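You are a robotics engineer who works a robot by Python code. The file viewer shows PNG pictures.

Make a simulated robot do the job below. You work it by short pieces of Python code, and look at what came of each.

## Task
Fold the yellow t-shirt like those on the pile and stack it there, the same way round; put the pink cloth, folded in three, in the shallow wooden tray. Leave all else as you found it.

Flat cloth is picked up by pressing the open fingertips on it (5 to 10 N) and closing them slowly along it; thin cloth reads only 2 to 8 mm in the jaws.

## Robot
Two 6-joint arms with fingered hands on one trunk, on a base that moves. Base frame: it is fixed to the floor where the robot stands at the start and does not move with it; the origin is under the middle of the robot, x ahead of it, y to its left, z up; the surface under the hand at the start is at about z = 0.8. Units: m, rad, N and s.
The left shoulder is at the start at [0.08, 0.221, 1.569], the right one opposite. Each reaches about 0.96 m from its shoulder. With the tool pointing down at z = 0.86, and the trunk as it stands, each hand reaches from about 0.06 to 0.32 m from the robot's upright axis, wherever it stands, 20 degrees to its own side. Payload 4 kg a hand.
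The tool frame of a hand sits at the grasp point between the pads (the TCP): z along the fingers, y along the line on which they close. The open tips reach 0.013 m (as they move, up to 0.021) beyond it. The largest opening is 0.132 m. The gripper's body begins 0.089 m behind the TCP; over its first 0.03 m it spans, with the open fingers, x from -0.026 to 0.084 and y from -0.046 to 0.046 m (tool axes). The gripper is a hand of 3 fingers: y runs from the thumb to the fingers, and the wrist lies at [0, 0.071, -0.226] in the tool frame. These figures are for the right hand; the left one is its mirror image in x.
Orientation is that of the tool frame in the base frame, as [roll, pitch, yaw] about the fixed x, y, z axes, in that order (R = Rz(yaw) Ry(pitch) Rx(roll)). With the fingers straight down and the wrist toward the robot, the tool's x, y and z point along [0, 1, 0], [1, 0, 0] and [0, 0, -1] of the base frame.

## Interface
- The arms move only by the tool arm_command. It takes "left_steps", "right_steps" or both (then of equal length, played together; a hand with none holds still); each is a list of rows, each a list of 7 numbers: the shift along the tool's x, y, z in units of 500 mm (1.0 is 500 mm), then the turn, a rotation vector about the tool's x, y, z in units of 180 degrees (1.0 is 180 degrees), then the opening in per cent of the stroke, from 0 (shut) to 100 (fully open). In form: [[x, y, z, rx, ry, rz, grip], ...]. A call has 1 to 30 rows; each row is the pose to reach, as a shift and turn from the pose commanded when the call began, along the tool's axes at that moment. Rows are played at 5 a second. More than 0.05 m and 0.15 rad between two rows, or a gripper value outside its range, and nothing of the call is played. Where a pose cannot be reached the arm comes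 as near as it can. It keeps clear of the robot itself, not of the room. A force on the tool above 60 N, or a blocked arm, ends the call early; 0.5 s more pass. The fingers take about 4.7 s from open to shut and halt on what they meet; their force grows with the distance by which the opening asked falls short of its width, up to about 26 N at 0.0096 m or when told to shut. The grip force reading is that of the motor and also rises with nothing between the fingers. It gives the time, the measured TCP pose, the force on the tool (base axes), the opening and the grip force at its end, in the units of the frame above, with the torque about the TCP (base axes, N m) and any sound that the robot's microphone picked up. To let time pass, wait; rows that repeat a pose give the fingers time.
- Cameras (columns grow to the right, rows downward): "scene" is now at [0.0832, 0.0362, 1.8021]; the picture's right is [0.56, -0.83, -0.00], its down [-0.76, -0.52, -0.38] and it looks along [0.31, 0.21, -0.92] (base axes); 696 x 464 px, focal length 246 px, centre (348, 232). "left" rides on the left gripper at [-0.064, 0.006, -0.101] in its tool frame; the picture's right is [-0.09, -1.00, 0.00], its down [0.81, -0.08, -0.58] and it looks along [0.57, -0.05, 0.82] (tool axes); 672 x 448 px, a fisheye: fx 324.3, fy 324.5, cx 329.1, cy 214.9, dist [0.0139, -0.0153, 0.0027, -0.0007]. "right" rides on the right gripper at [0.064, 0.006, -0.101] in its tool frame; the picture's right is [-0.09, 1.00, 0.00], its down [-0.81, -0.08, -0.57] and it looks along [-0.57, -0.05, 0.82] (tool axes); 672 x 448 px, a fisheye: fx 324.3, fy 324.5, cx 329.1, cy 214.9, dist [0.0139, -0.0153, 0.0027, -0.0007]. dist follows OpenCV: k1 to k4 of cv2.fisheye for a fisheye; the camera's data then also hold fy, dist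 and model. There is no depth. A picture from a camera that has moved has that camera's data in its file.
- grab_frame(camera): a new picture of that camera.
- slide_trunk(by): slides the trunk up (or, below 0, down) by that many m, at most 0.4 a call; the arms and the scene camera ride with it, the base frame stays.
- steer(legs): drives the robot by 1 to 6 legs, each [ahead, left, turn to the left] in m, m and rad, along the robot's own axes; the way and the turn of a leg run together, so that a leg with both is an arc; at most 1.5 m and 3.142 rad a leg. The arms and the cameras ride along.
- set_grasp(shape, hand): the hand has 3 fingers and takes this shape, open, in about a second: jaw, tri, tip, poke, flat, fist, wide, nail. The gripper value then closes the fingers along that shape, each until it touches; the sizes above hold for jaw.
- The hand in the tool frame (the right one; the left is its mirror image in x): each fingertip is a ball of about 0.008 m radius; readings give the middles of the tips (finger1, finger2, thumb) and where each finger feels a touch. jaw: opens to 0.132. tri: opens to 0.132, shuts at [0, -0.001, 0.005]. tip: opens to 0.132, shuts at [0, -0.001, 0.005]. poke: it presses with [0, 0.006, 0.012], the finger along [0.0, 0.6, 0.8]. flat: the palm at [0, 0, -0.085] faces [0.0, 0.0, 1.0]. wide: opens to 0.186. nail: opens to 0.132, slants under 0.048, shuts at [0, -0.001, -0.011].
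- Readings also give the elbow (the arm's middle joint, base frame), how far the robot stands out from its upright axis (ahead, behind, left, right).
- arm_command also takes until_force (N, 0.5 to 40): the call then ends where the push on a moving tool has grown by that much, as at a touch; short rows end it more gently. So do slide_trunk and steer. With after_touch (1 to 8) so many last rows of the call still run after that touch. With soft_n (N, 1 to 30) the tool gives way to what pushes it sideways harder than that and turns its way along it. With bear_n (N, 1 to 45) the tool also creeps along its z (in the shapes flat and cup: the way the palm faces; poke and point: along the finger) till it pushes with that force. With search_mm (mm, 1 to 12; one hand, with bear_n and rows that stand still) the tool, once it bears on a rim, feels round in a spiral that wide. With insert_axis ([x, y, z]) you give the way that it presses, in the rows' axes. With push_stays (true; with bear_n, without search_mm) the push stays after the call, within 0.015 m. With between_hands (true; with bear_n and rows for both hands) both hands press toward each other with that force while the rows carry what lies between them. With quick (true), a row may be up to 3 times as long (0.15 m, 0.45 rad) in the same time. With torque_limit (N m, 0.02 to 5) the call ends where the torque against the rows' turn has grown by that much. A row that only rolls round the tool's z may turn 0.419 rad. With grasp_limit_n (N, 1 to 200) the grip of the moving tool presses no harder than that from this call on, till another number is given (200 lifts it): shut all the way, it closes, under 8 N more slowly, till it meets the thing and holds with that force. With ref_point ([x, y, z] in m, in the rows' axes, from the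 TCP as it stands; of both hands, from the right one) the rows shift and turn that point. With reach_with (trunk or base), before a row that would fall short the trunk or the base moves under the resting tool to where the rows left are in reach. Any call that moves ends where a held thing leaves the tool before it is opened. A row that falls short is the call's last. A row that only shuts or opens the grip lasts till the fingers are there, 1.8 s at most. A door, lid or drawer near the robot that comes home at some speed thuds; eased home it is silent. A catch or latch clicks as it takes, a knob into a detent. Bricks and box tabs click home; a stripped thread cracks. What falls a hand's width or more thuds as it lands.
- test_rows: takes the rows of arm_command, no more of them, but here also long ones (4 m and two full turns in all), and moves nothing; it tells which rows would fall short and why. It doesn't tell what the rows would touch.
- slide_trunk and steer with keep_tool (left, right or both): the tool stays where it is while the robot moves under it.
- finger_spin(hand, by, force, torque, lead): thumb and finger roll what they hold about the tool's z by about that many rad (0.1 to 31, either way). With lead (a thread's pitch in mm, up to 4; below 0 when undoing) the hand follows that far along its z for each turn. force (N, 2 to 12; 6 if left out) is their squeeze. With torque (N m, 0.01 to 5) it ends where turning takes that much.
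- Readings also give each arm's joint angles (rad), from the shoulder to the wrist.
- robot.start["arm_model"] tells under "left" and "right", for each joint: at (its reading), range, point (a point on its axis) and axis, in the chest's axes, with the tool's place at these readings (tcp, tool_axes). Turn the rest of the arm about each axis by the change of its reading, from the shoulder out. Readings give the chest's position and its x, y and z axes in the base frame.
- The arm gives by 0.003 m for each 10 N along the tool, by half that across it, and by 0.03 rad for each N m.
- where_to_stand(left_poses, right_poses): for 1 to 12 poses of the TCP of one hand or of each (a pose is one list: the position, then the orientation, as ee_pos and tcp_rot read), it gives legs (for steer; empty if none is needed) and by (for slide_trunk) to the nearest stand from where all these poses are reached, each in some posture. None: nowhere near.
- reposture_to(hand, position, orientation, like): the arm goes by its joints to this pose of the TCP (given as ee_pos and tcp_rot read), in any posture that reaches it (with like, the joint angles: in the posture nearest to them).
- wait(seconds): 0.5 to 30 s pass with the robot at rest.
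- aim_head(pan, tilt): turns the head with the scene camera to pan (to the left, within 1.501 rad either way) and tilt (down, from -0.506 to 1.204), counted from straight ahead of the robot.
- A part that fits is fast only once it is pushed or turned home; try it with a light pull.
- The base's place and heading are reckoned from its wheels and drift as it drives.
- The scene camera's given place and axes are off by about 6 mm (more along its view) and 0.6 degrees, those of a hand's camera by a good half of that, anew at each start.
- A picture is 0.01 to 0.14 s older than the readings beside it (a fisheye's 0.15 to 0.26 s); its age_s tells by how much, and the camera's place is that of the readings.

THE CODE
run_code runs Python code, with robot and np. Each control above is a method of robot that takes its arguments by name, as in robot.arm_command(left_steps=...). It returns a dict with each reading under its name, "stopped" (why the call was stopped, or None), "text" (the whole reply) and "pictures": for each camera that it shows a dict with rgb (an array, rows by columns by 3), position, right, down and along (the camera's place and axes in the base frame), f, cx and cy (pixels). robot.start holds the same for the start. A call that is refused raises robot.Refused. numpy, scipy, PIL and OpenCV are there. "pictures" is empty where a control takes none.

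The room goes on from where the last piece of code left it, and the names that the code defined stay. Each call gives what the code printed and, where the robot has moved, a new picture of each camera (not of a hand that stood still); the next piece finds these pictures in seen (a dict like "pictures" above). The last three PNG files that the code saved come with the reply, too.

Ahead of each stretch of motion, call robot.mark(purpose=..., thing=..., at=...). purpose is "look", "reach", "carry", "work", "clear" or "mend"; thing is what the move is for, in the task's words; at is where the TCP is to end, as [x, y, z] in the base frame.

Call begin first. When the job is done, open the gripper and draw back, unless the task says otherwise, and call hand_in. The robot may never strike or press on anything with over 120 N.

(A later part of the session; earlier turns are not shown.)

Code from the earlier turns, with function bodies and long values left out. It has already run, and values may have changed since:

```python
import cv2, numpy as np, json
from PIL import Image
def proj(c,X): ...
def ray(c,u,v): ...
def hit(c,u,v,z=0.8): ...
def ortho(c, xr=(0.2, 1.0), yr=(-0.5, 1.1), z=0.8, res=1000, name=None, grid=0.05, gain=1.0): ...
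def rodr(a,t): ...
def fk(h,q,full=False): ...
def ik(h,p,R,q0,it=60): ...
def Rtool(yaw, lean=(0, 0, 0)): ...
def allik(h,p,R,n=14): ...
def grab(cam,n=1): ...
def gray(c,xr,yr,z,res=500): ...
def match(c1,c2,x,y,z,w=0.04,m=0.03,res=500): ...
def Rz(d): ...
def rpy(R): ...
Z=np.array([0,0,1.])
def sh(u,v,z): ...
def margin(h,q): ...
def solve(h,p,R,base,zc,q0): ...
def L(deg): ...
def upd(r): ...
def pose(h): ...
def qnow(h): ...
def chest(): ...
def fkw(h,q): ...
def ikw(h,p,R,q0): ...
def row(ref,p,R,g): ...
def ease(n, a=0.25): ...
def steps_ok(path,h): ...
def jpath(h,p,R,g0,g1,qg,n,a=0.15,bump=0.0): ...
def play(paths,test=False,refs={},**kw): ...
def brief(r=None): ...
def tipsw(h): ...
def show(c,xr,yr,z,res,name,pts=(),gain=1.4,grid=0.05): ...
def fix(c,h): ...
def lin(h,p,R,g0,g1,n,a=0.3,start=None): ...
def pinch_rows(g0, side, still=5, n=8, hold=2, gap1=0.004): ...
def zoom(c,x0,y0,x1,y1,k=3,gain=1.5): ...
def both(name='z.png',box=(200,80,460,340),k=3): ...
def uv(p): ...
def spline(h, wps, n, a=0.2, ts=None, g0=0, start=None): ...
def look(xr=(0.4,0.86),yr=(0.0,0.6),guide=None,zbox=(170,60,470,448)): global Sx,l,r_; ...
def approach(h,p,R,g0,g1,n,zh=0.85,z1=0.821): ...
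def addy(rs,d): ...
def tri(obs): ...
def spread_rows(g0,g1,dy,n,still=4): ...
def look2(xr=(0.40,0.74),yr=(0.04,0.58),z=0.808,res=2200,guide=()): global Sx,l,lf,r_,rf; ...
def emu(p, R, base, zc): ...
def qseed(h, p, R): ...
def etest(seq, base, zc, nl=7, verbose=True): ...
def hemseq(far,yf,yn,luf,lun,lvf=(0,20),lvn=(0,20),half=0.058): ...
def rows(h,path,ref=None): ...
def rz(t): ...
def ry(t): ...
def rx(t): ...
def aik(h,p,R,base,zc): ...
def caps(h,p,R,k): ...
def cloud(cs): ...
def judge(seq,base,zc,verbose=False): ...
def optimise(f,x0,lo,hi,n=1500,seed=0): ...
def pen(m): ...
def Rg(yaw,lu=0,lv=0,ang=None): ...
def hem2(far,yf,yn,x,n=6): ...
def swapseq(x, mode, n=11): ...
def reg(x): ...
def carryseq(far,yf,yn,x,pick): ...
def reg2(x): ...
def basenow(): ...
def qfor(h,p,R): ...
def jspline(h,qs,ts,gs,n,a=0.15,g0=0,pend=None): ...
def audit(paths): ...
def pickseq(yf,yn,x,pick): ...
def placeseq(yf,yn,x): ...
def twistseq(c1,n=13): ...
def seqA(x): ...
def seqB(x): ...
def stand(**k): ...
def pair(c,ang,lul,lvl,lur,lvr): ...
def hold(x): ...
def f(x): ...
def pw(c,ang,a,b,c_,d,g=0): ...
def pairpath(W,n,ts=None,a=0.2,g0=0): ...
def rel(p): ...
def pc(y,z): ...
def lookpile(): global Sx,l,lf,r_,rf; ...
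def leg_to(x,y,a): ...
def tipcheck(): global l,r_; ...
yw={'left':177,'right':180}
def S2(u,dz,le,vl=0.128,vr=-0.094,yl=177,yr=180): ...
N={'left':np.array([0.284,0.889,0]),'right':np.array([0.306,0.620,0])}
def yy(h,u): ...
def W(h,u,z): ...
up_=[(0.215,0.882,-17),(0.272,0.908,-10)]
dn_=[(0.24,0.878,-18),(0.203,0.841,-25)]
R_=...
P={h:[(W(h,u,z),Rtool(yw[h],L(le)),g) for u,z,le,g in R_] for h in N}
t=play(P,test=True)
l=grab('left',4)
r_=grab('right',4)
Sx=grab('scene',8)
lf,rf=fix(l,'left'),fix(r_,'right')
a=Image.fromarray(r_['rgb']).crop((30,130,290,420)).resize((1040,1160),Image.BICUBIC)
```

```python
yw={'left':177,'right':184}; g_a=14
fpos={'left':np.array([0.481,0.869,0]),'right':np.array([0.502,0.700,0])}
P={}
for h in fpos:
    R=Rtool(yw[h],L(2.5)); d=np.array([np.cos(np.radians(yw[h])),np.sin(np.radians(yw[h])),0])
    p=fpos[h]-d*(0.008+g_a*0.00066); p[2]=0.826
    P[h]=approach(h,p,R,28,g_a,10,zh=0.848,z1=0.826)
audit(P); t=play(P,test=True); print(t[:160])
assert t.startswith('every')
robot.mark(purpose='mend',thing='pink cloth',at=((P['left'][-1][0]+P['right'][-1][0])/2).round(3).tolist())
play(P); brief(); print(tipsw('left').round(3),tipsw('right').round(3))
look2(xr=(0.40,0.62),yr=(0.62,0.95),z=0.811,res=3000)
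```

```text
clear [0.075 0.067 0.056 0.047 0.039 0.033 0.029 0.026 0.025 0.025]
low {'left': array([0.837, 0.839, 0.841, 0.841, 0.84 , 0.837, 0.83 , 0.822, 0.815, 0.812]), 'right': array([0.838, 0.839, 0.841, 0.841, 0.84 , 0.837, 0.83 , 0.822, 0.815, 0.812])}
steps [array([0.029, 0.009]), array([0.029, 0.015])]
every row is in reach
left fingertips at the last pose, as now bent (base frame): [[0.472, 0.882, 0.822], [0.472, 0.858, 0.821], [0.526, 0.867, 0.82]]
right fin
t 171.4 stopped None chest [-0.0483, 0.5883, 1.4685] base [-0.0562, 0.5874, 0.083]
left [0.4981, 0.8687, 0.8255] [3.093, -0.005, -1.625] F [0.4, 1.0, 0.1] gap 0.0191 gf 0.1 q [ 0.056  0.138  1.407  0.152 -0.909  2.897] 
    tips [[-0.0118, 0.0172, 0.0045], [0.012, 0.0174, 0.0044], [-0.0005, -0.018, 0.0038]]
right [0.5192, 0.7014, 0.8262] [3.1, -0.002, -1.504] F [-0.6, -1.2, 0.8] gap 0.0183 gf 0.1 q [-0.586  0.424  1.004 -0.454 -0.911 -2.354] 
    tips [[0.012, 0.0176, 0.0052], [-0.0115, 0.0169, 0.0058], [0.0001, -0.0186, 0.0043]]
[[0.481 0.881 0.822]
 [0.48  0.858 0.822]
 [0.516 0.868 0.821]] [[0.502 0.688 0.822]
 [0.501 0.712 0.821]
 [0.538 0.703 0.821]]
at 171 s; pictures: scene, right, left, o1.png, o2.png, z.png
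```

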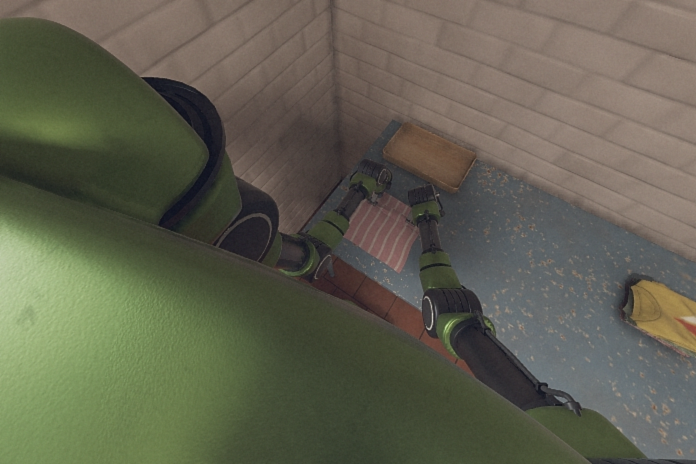

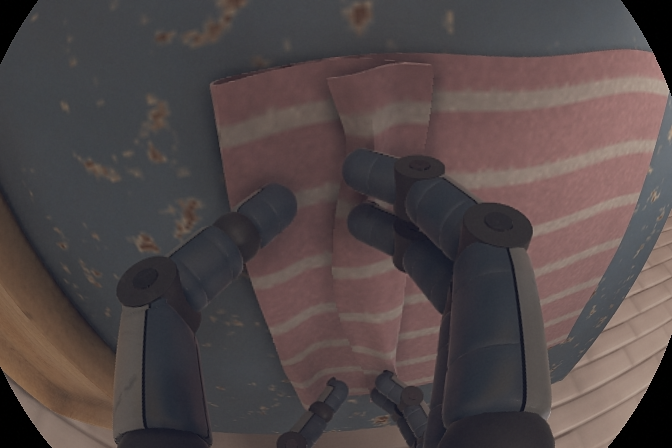

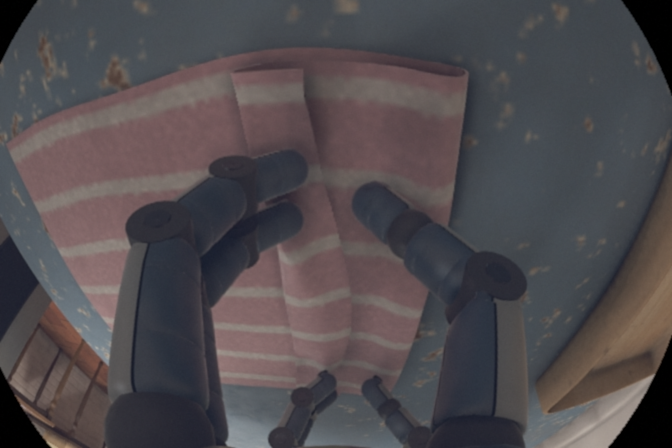

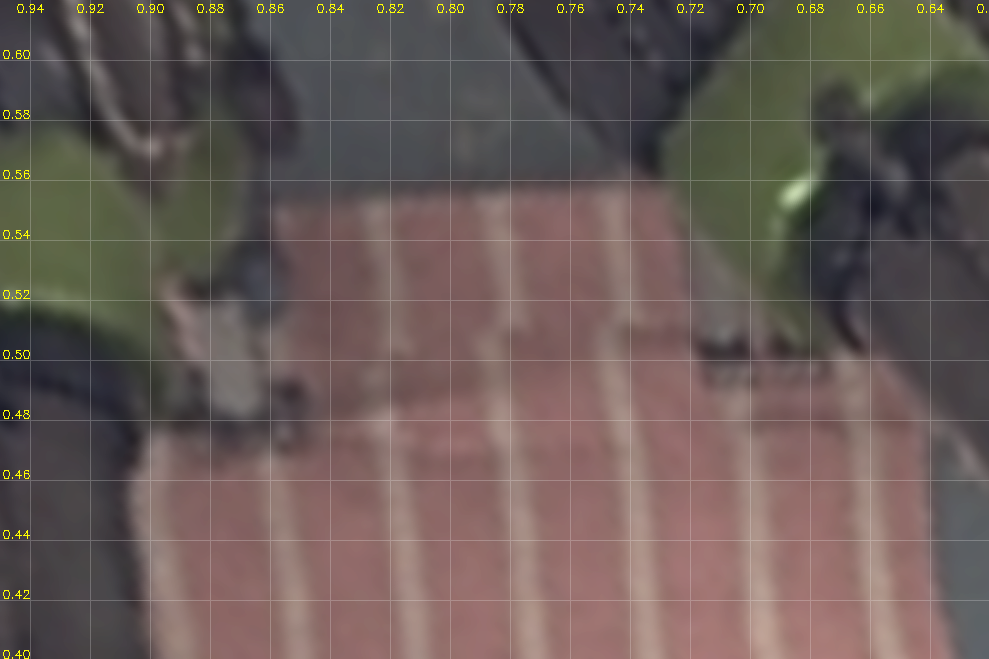

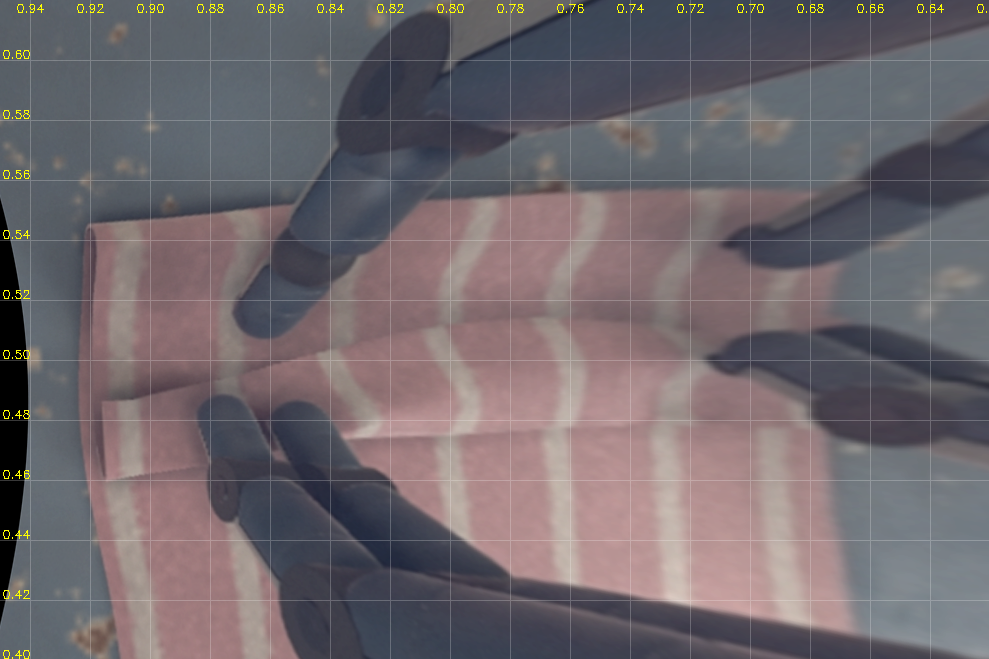

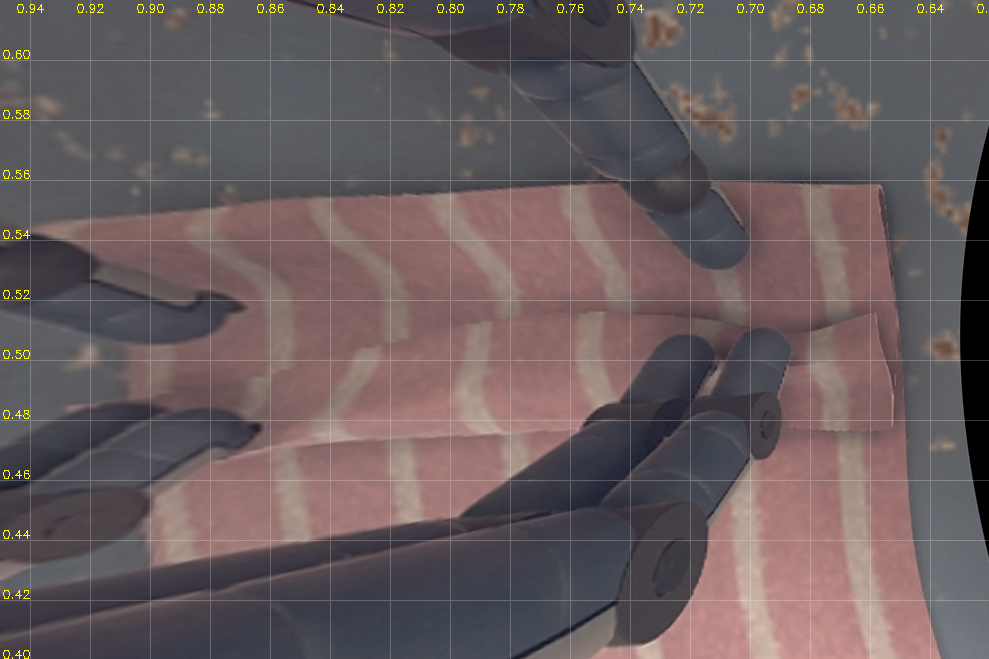

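```python
P={}
for h,sft in (('left',0.004),('right',0.002)):
    p0=pose(h)[0].copy(); d=np.array([np.cos(np.radians(yw[h])),np.sin(np.radians(yw[h])),0])
    p0=p0-d*sft; p0[2]=0.8205; pa=[(p0,Rtool(yw[h],L(2.5)),14)]*4
    for k in range(1,15):
        g=14+4*k; pa.append((p0+d*(g-14)*0.00066,Rtool(yw[h],L(2.5*max(0,1-k/8))),g))
    P[h]=pa+[pa[-1]]
t=play(P,test=True); print(t[:60]); assert t.startswith('every')
robot.mark(purpose='mend',thing='pink cloth',at=((P['left'][-1][0]+P['right'][-1][0])/2).round(3).tolist())
r=play(P,bear_n=5); brief(); print(tipsw('left').round(3),tipsw('right').round(3))
look2(xr=(0.24,0.62),yr=(0.58,0.98),z=0.806,res=2000)
```

```text
every row is in reach
left fingertips at the last pose, as n
t 175.9 stopped None chest [-0.0502, 0.5877, 1.4686] base [-0.0562, 0.5874, 0.083]
left [0.4653, 0.8704, 0.8158] [-3.14, 0.002, -1.616] F [-0.6, 0.6, 5.2] gap 0.0694 gf 5.6 q [ 0.072  0.026  1.501  0.169 -0.843  2.875] 
    tips [[-0.0116, 0.0483, 0.0055], [0.0118, 0.0417, 0.0054], [0.0004, -0.0404, 0.0046]]
right [0.4835, 0.6993, 0.8154] [3.136, 0.002, -1.501] F [-0.7, -0.2, 5.9] gap 0.0959 gf 0.1 q [-0.635  0.318  1.122 -0.506 -0.918 -2.29 ] 
    tips [[0.0121, 0.0585, 0.0044], [-0.0119, 0.057, 0.005], [0.0003, -0.0548, 0.0036]]
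[[0.418 0.884 0.81 ]
 [0.423 0.861 0.81 ]
 [0.506 0.868 0.811]] [[0.426 0.683 0.811]
 [0.426 0.707 0.811]
 [0.538 0.703 0.811]]
at 176 s; pictures: scene, right, left, o1.png, o2.png, z.png
```

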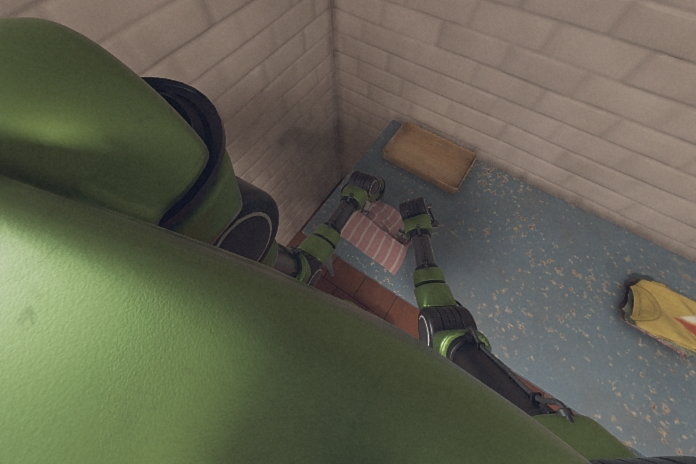

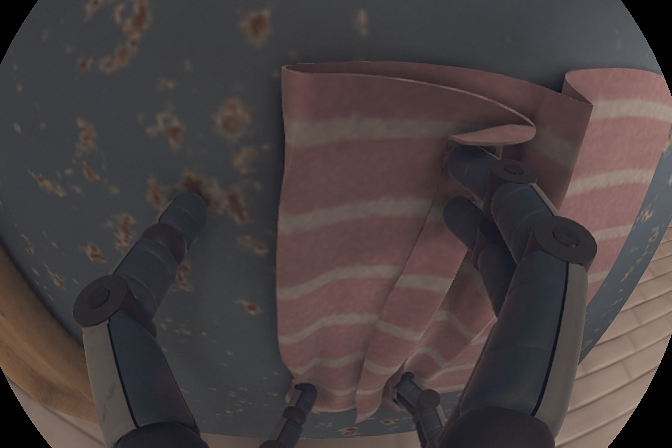

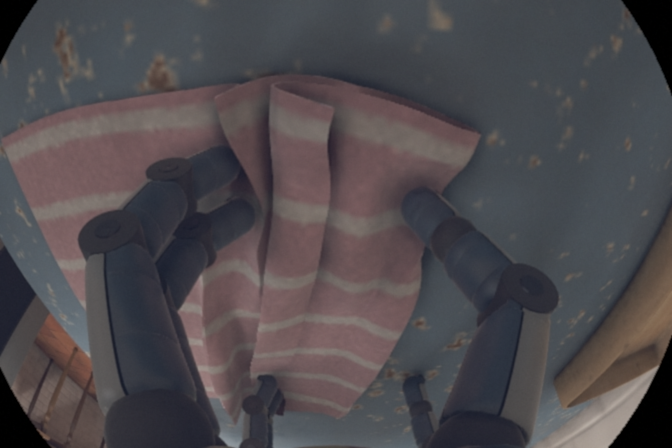

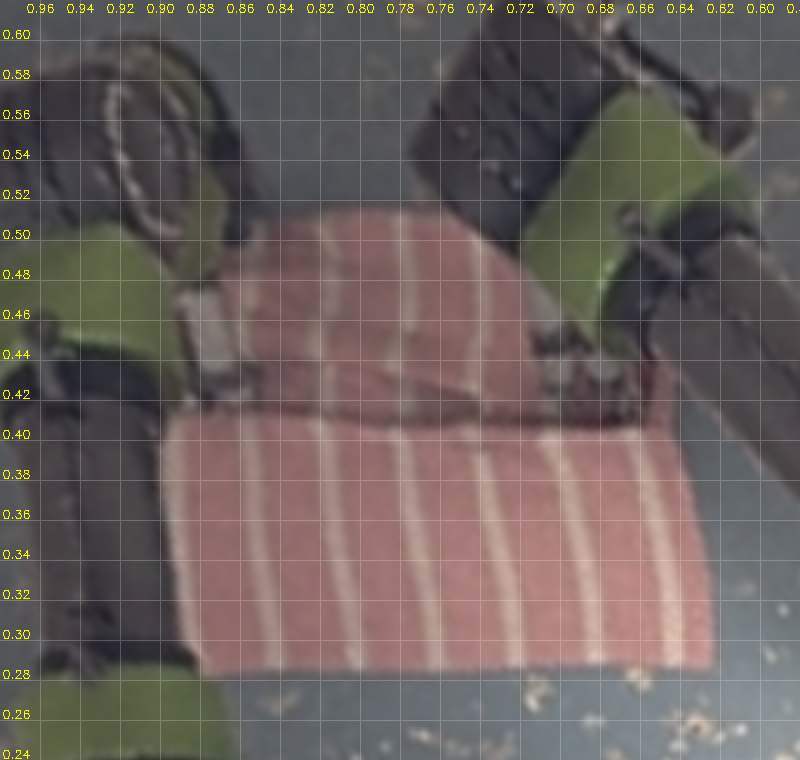

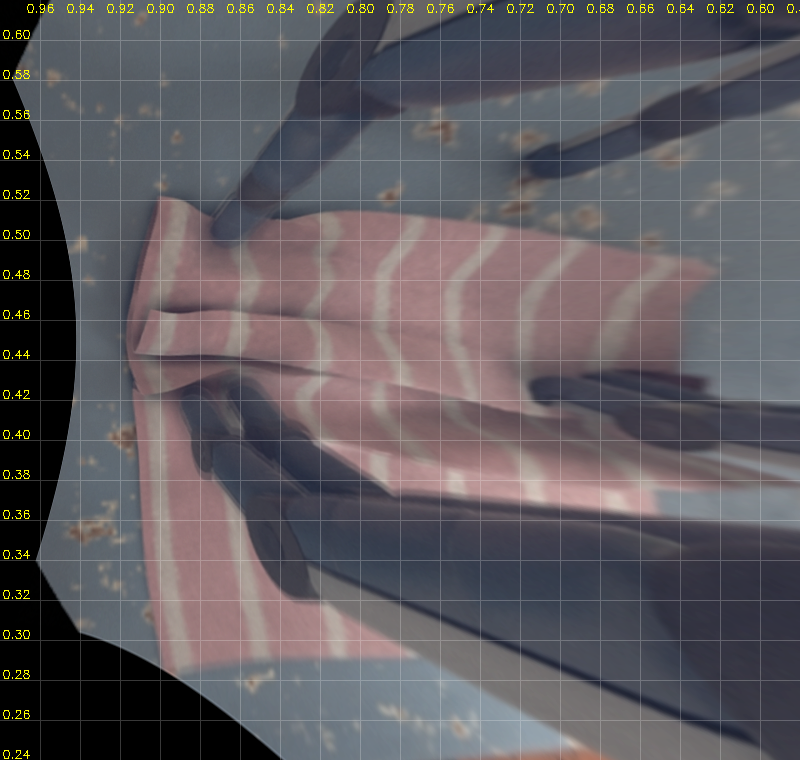

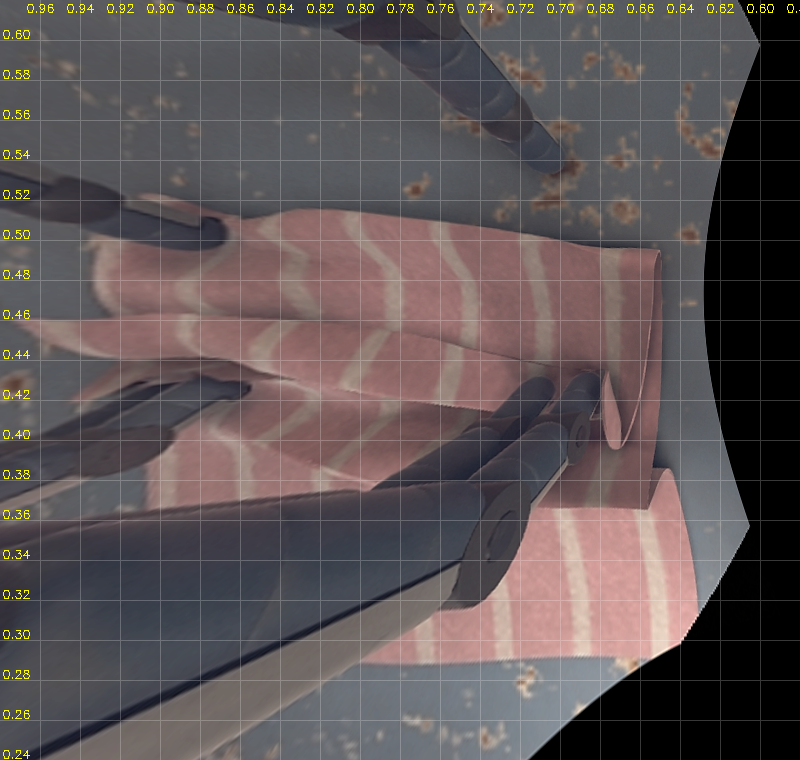

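```python
TC=np.array([0.821,0.815,0]); ta=5.5; TU=np.array([np.cos(np.radians(ta)),np.sin(np.radians(ta)),0]); TV=np.array([-TU[1],TU[0],0])
def T(s,v,z): return TC+s*TU+v*TV+z*Z
def ST2(s,z,le,hw=0.112,yl=177,yr=184): return {'left':(T(s,hw,z),Rtool(yl,TV*le)),'right':(T(s,-hw,z),Rtool(yr,TV*le))}
for bb,z_ in [((0.21,0.58,4.7),1.4686),((0.21,0.59,8),1.4686),((0.21,0.58,4.7),1.52)]:
  for les in [(-45,-45,-25,-25,-10,0),(-35,-35,-20,-25,-10,0),(-55,-55,-35,-30,-15,0)]:
    seq=[ST2(s,z,le) for (s,z),le in zip([(0.0,1.24),(0.065,1.175),(-0.065,1.045),(0.065,0.92),(0.0,0.865),(-0.045,0.83)],les)]
    m=judge(seq,bb,z_); print(bb,z_,les,m.min(1).round(2),m.argmin(1))
seq=[ST2(s,z,le) for (s,z),le in zip([(0.0,1.24),(0.065,1.175),(-0.065,1.045),(0.065,0.92),(0.0,0.865),(-0.045,0.83)],(-45,-45,-25,-25,-10,0))]
judge(seq,(0.21,0.58,4.7),1.4686,True)
```

```text
(0.21, 0.58, 4.7) 1.4686 (-45, -45, -25, -25, -10, 0) [1.64 2.42 2.4  2.41 2.35 2.06] [3 3 3 9 9 9]
(0.21, 0.58, 4.7) 1.4686 (-35, -35, -20, -25, -10, 0) [1.06 1.62 2.01 2.41 2.35 2.06] [3 3 3 9 9 9]
(0.21, 0.58, 4.7) 1.4686 (-55, -55, -35, -30, -15, 0) [1.86 2.25 3.15 1.79 2.58 2.06] [5 4 5 4 9 9]
(0.21, 0.59, 8) 1.4686 (-45, -45, -25, -25, -10, 0) [1.41 2.12 2.01 2.28 2.4  2.04] [3 3 3 4 3 3]
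(0.21, 0.59, 8) 1.4686 (-35, -35, -20, -25, -10, 0) [0.88 1.4  1.66 2.28 2.4  2.04] [3 3 3 4 3 3]
(0.21, 0.59, 8) 1.4686 (-55, -55, -35, -30, -15, 0) [2.07 2.09 3.11 1.61 2.89 2.04] [5 4 3 4 3 3]
(0.21, 0.58, 4.7) 1.52 (-45, -45, -25, -25, -10, 0) [2.29 2.98 3.03 1.19 1.08 0.75] [3 4 3 9 9 9]
(0.21, 0.58, 4.7) 1.52 (-35, -35, -20, -25, -10, 0) [1.5  2.1  2.51 1.19 1.08 0.75] [3 3 3 9 9 9]
(0.21, 0.58, 4.7) 1.52 (-55, -55, -35, -30, -15, 0) [2.53 1.48 2.77 0.99 1.26 0.75] [5 4 4 4 9 9]
clr 0.078 ('l', [0.24, 0.19, 2.28, 0.38, -1.02, 2.8], np.float64(0.351)) ('r', [-0.7, 0.4, 1.95, -0.83, -1.07, -2.56], np.float64(0.254))
clr 0.082 ('l', [0.2, 0.22, 1.99, 0.41, -0.78, 2.71], np.float64(0.268)) ('r', [-0.62, 0.43, 1.68, -0.88, -0.86, -2.4], np.float64(0.185))
clr 0.082 ('l', [0.25, -0.05, 2.12, 0.37, -0.98, 2.71], np.float64(0.302)) ('r', [-0.73, 0.21, 1.8, -0.74, -1.12, -2.39], np.float64(0.216))
clr 0.091 ('l', [0.18, 0.22, 1.41, 0.48, -0.57, 2.54], np.float64(0.125)) ('r', [-0.57, 0.48, 1.03, -0.92, -0.67, -2.06], np.float64(0.06))
clr 0.085 ('l', [0.19, 0.19, 1.4, 0.33, -0.76, 2.67], np.float64(0.123)) ('r', [-0.58, 0.45, 1.02, -0.64, -0.8, -2.25], np.float64(0.059))
clr 0.083 ('l', [0.19, 0.18, 1.36, 0.27, -0.88, 2.71], np.float64(0.115)) ('r', [-0.59, 0.44, 0.97, -0.5, -0.87, -2.32], np.float64(0.052))
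at 176 s; pictures: none, as the robot has not moved
```

```python
yw={'left':178,'right':182}
tg={'left':np.array([0.318,0.864,0.848]),'right':np.array([0.322,0.648,0.848])}; g0={'left':54,'right':70}
P={}
for h in tg:
    p0,R0=pose(h); R=Rtool(yw[h])
    P[h]=spline(h,[(p0+np.array([0.002,0,0.035]),R0,g0[h]-2),(p0+(tg[h]-p0)*0.35+np.array([0,0,0.052]),R,g0[h]-16),(p0+(tg[h]-p0)*0.8+np.array([0,0,0.03]),R,26),(tg[h],R,18)],16,ts=[0.2,0.45,0.78,1],g0=g0[h])
audit(P); t=play(P,test=True); print(t[:160])
assert t.startswith('every')
robot.mark(purpose='reach',thing='pink cloth',at=((P['left'][-1][0]+P['right'][-1][0])/2).round(3).tolist())
play(P); brief()
look2(xr=(0.22,0.58),yr=(0.58,0.96),z=0.802,res=2200)
```

```text
clear [0.03  0.029 0.028 0.028 0.031 0.034 0.039 0.045 0.051 0.056 0.061 0.065 0.07  0.073 0.074 0.075]
low {'left': array([0.805, 0.812, 0.823, 0.836, 0.847, 0.857, 0.864, 0.868, 0.869, 0.867, 0.862, 0.856, 0.848, 0.841, 0.836, 0.835]), 'right': array([0.804, 0.811, 0.822, 0.835, 0.847, 0.857, 0.864, 0.868, 0.869, 0.867, 0.862, 0.856, 0.848, 0.841, 0.836, 0.835])}
steps [array([0.021, 0.003]), array([0.024, 0.011])]
every row is in reach
left fingertips at the last pose, as now bent (base frame): [[0.278, 0.878, 0.84], [0.281, 0.854, 0.839], [0.355, 0.863, 0.841]]
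right fin
t 180.3 stopped None chest [-0.0504, 0.5876, 1.4686] base [-0.0562, 0.5874, 0.083]
left [0.3179, 0.8642, 0.8454] [-3.136, 0.0, -1.607] F [0.3, 0.2, 0.1] gap 0.0238 gf 0.1 q [ 0.14  -0.374  1.955  0.211 -0.904  2.81 ] 
    tips [[-0.0117, 0.021, 0.006], [0.0125, 0.0193, 0.005], [0.0005, -0.0214, 0.0038]]
right [0.3225, 0.6471, 0.8457] [-3.14, 0.002, -1.532] F [-0.1, -0.3, 0.4] gap 0.0246 gf 0.0 q [-0.841 -0.113  1.735 -0.565 -1.192 -2.159] 
    tips [[0.0113, 0.0194, 0.0046], [-0.0116, 0.0194, 0.0047], [0.0003, -0.021, 0.004]]
at 180 s; pictures: scene, right, left, o1.png, o2.png, z.png
```

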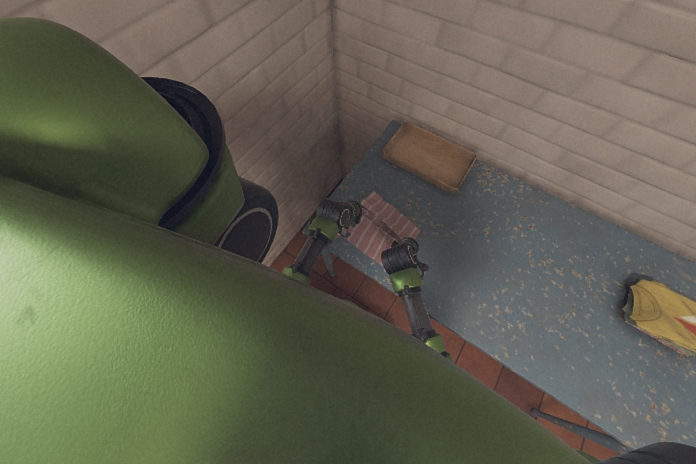

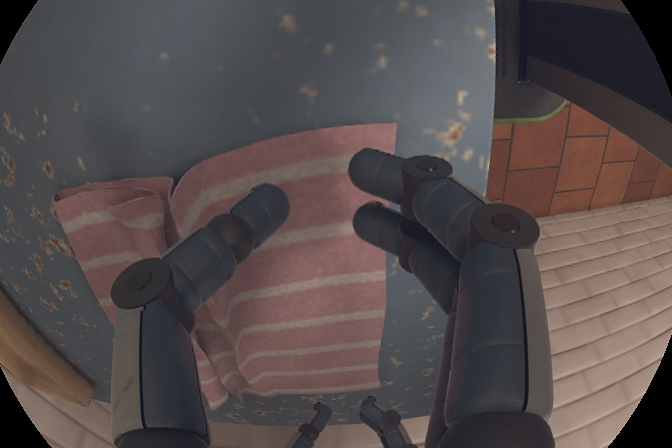

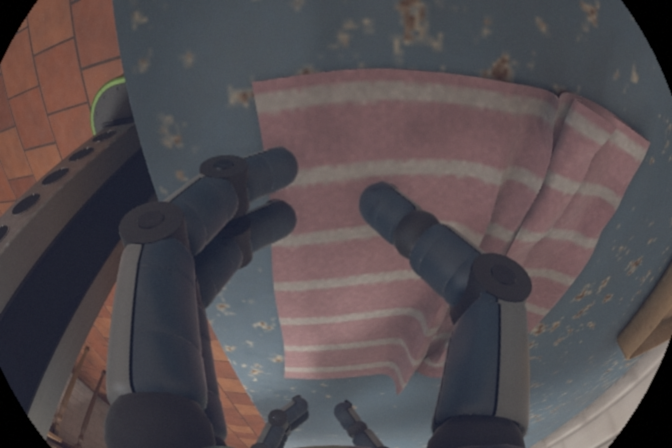

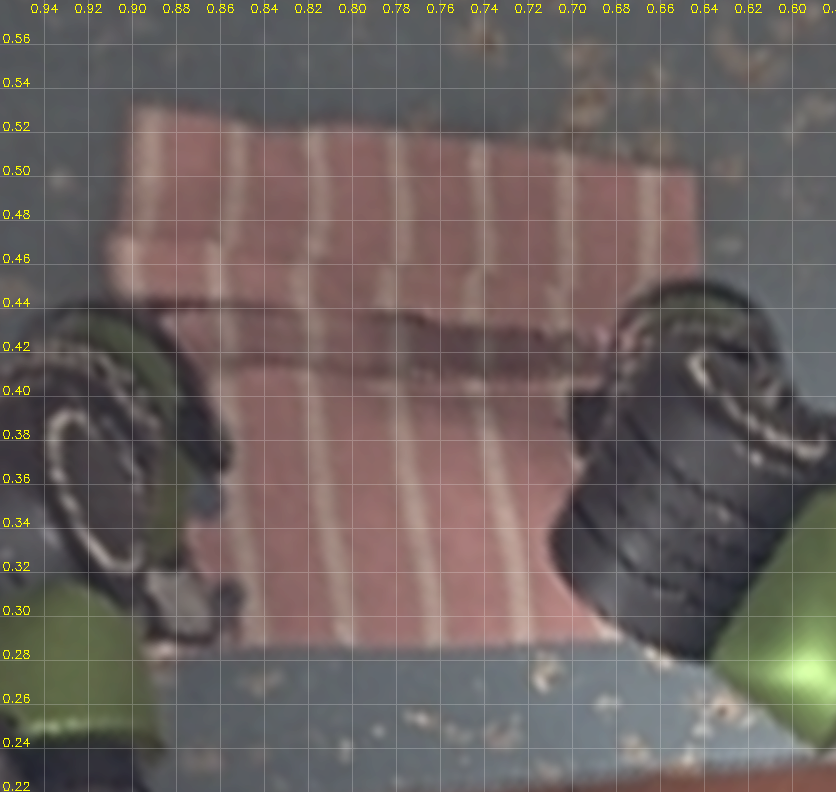

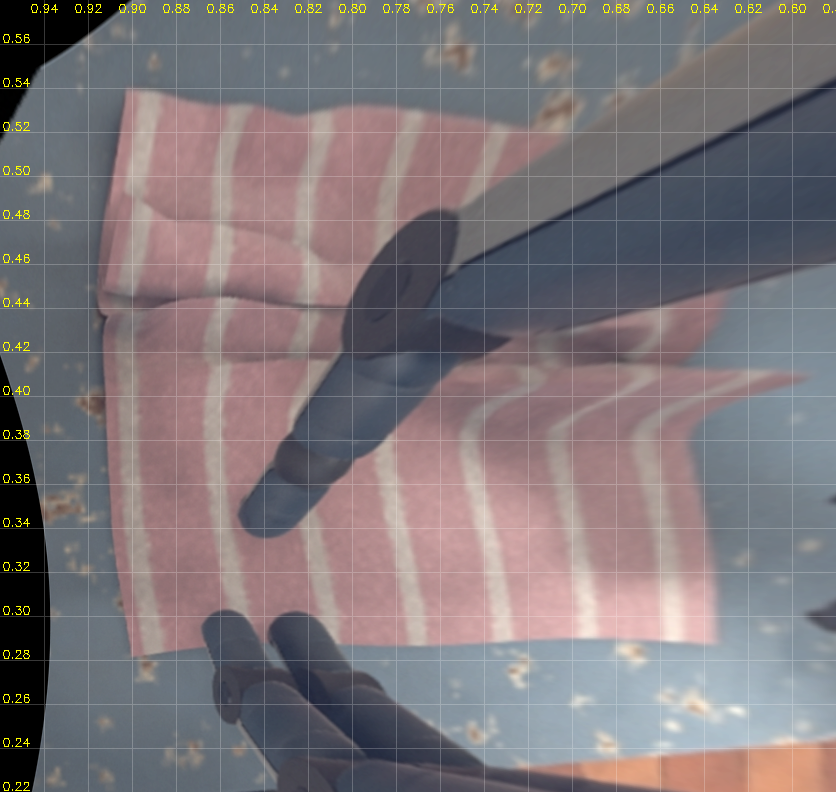

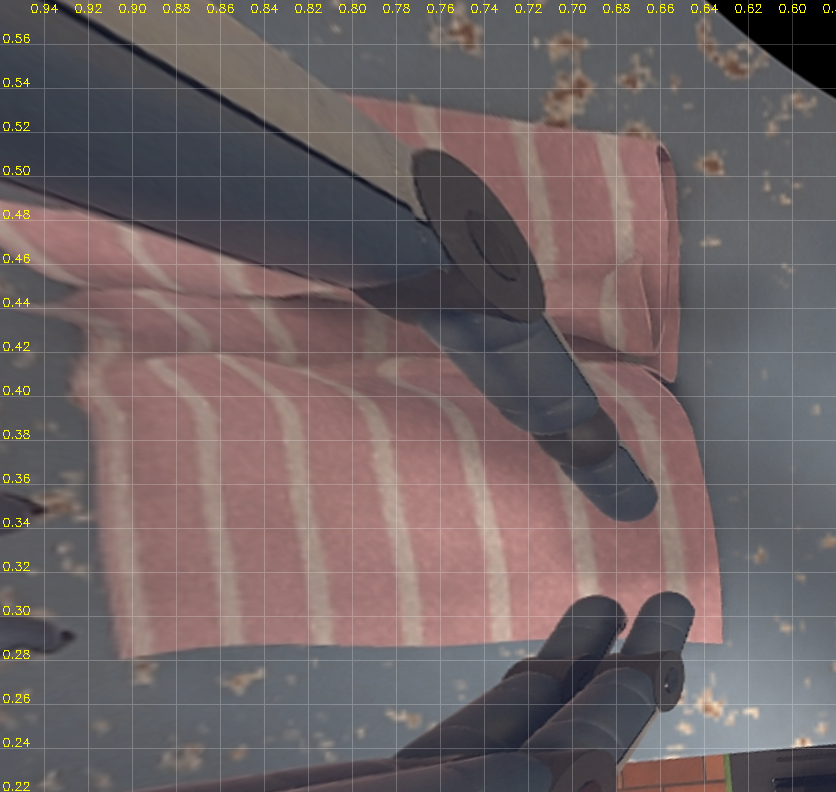

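```python
tg={'left':np.array([0.3095,0.876,0.820]),'right':np.array([0.315,0.656,0.820])}; yw={'left':179,'right':181}
P={}
for h in tg:
    p0,_=pose(h); m=tg[h].copy(); m[2]=0.830; m[:2]=p0[:2]+(m[:2]-p0[:2])*0.9
    P[h]=spline(h,[(m,Rtool(yw[h]),18),(tg[h],Rtool(yw[h]),18)],4,ts=[0.6,1],g0=18)
t=play(P,test=True); print(t[:60]); assert t.startswith('every')
robot.mark(purpose='reach',thing='pink cloth',at=((tg['left']+tg['right'])/2-0.007*Z).round(3).tolist())
play(P); brief(); print(tipsw('left').round(3),tipsw('right').round(3))
rs=pinch_rows(18,-1,still=4,n=6,hold=3)
r=upd(robot.arm_command(left_steps=rs,right_steps=rs,bear_n=7)); brief()
look2(xr=(0.22,0.58),yr=(0.58,0.96),z=0.802,res=2200)
```

```text
every row is in reach
left fingertips at the last pose, as n
t 181.5 stopped None chest [-0.0504, 0.5876, 1.4686] base [-0.0562, 0.5874, 0.083]
left [0.309, 0.8762, 0.8197] [3.135, 0.0, -1.592] F [0.3, -0.4, 0.3] gap 0.0238 gf 0.2 q [ 0.19  -0.374  1.881  0.248 -0.852  2.749] 
    tips [[-0.0117, 0.021, 0.006], [0.0125, 0.0193, 0.005], [0.0005, -0.0214, 0.0038]]
right [0.3152, 0.6558, 0.82] [-3.142, 0.0, -1.552] F [-0.3, -0.1, 1.6] gap 0.0246 gf 0.1 q [-0.876 -0.096  1.642 -0.602 -1.161 -2.068] 
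    tips [[0.0122, 0.0204, 0.0051], [-0.0116, 0.0194, 0.0047], [0.0003, -0.021, 0.004]]
[[0.288 0.888 0.814]
 [0.289 0.864 0.815]
 [0.33  0.875 0.816]] [[0.295 0.643 0.815]
 [0.296 0.667 0.815]
 [0.336 0.656 0.816]]
t 185.4 stopped None chest [-0.0517, 0.5871, 1.4687] base [-0.0562, 0.5874, 0.083]
left [0.3184, 0.8757, 0.8129] [3.138, 0.002, -1.592] F [-1.9, 0.6, 6.4] gap 0.007 gf 26.2 q [ 0.176 -0.346  1.84   0.239 -0.834  2.761] 
    tips [[-0.0123, 0.0071, 0.0031], [0.0122, 0.0042, 0.0003], [0.0001, -0.0017, -0.0021]]
right [0.3247, 0.6563, 0.813] [-3.138, 0.003, -1.55] F [-1.9, -1.1, 6.9] gap 0.0 gf 25.8 q [-0.853 -0.077  1.602 -0.599 -1.126 -2.073] 
    tips [[0.0124, 0.0009, 0.004], [-0.0117, -0.0002, 0.0042], [-0.0004, 0.0003, 0.0008]]
at 185 s; pictures: scene, right, left, o1.png, o2.png, z.png
```

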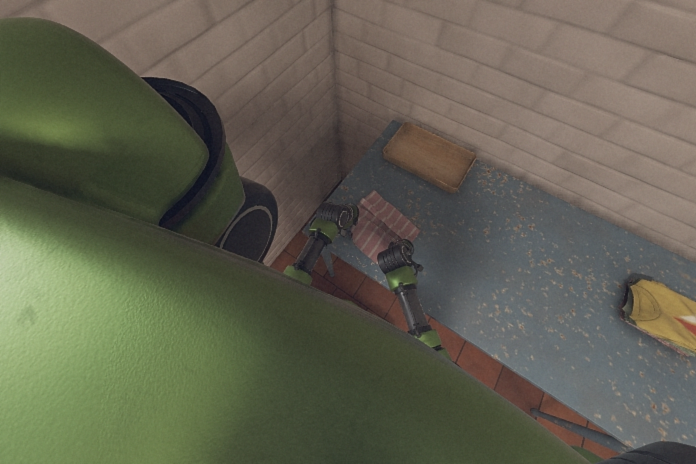

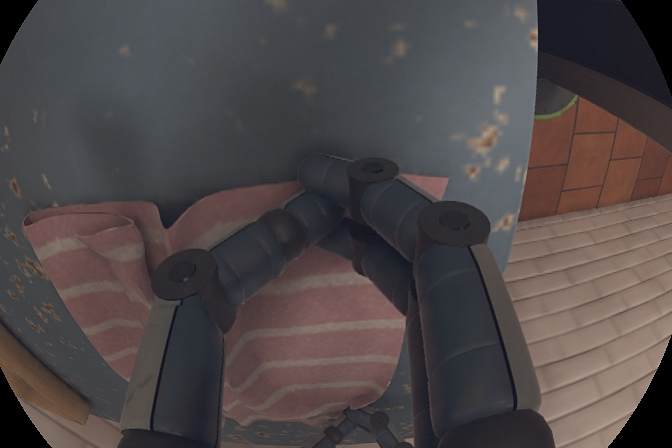

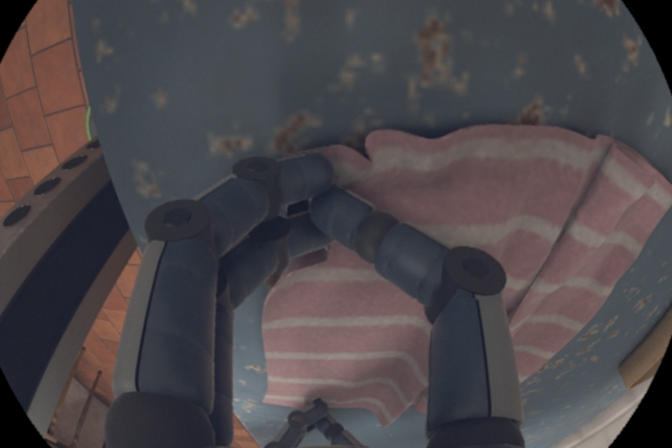

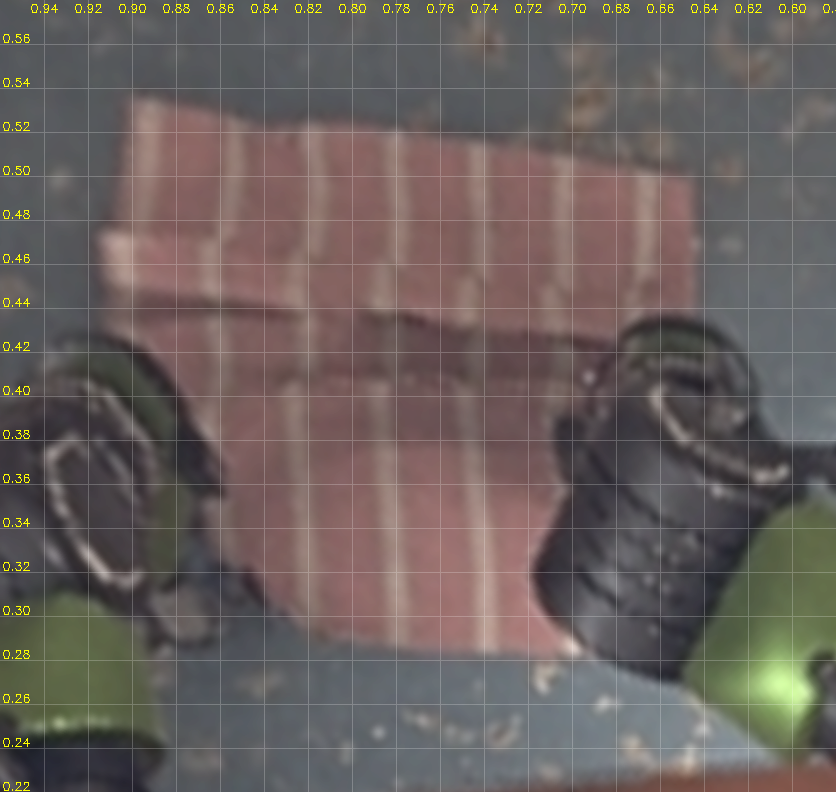

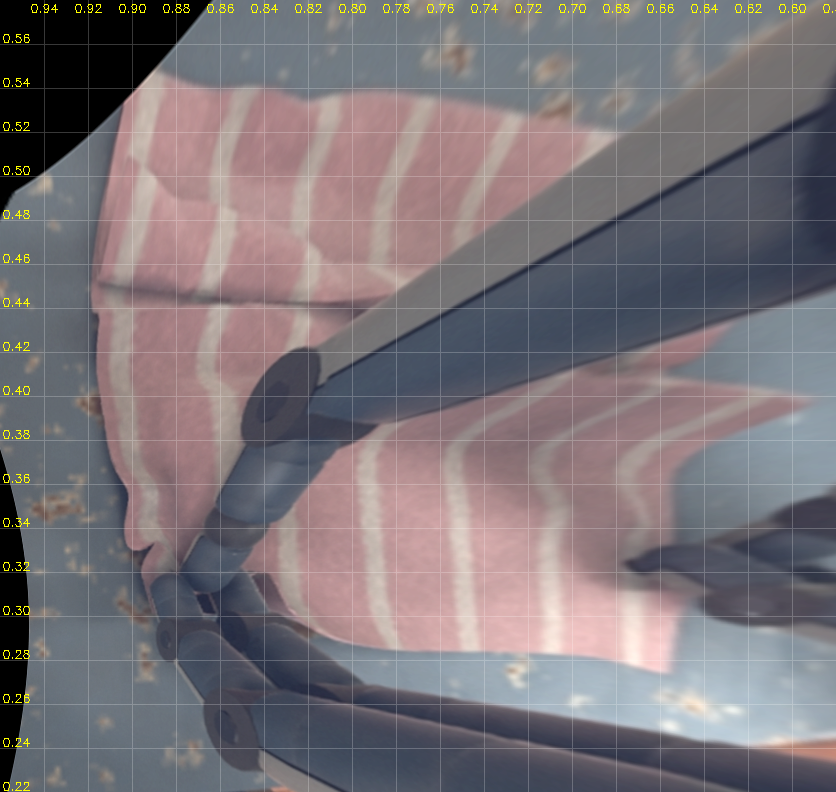

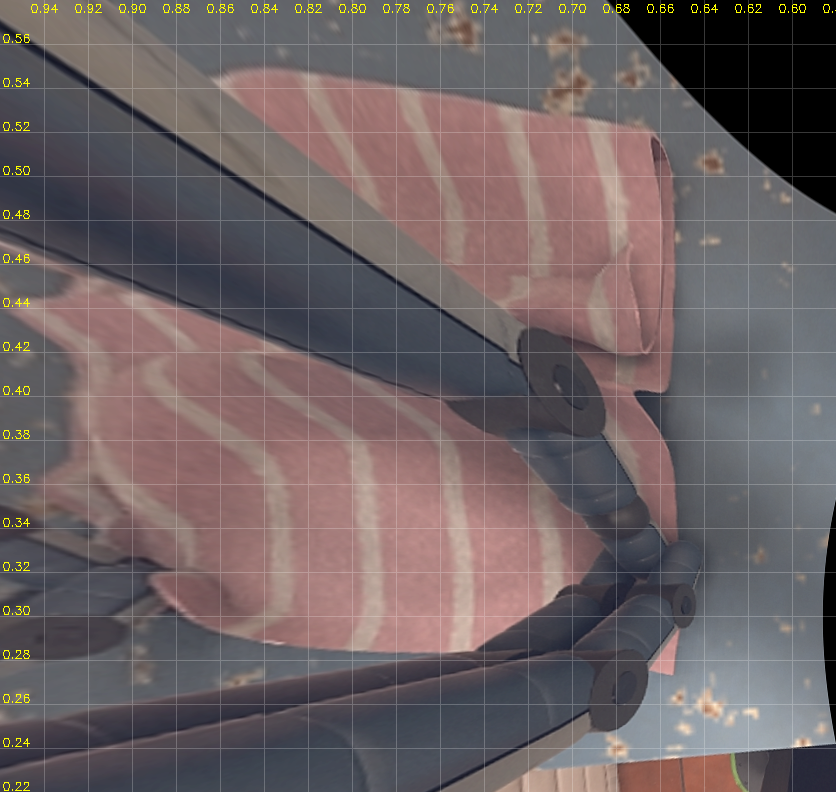

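```python
h='right'; p0,R0=pose(h); tgt=np.array([0.3115,0.679,0.820]); R=Rtool(179)
P={h:spline(h,[(p0+np.array([-0.001,0.002,0.013]),R0,6),(p0*0.3+tgt*0.7+np.array([0,0,0.014]),R,22),(tgt,R,29)],9,ts=[0.28,0.65,1],g0=0)}
P[h]=[(p,R_,g) for (p,R_,_),g in zip(P[h],[0,4,9,14,19,24,29,29,29])]
audit(P); t=play(P,test=True); print(t[:60]); assert t.startswith('every')
robot.mark(purpose='mend',thing='pink cloth',at=(tgt-0.007*Z).round(3).tolist())
play(P); brief(); print(tipsw('right').round(3))
look2(xr=(0.24,0.42),yr=(0.62,0.94),z=0.802,res=3500)
```

```text
clear [0.079 0.078 0.075 0.07  0.064 0.059 0.057 0.056 0.056]
low {'right': array([0.802, 0.807, 0.813, 0.818, 0.819, 0.818, 0.814, 0.809, 0.807])}
steps [array([0.007, 0.014])]
every row is in reach
right fingertips at the last pose, as 
t 187.6 stopped None chest [-0.0512, 0.5873, 1.4686] base [-0.0562, 0.5874, 0.083]
left [0.3188, 0.8758, 0.8129] [3.136, 0.002, -1.592] F [-2.0, 0.4, 6.9] gap 0.007 gf 26.3 q [ 0.176 -0.346  1.84   0.239 -0.834  2.761] 
    tips [[-0.0123, 0.0071, 0.0031], [0.0122, 0.0042, 0.0003], [0.0001, -0.0017, -0.0021]]
right [0.3119, 0.6785, 0.8169] [-3.14, 0.0, -1.593] F [-0.3, -0.8, 0.6] gap 0.0386 gf 0.0 q [-0.923 -0.04   1.578 -0.632 -1.203 -1.981] 
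    tips [[0.0124, 0.0275, 0.0048], [-0.0119, 0.0262, 0.0055], [-0.0001, -0.0278, 0.0035]]
[[0.284 0.667 0.812]
 [0.286 0.691 0.811]
 [0.34  0.678 0.813]]
at 188 s; pictures: scene, right, o1.png, o2.png, z.png
```

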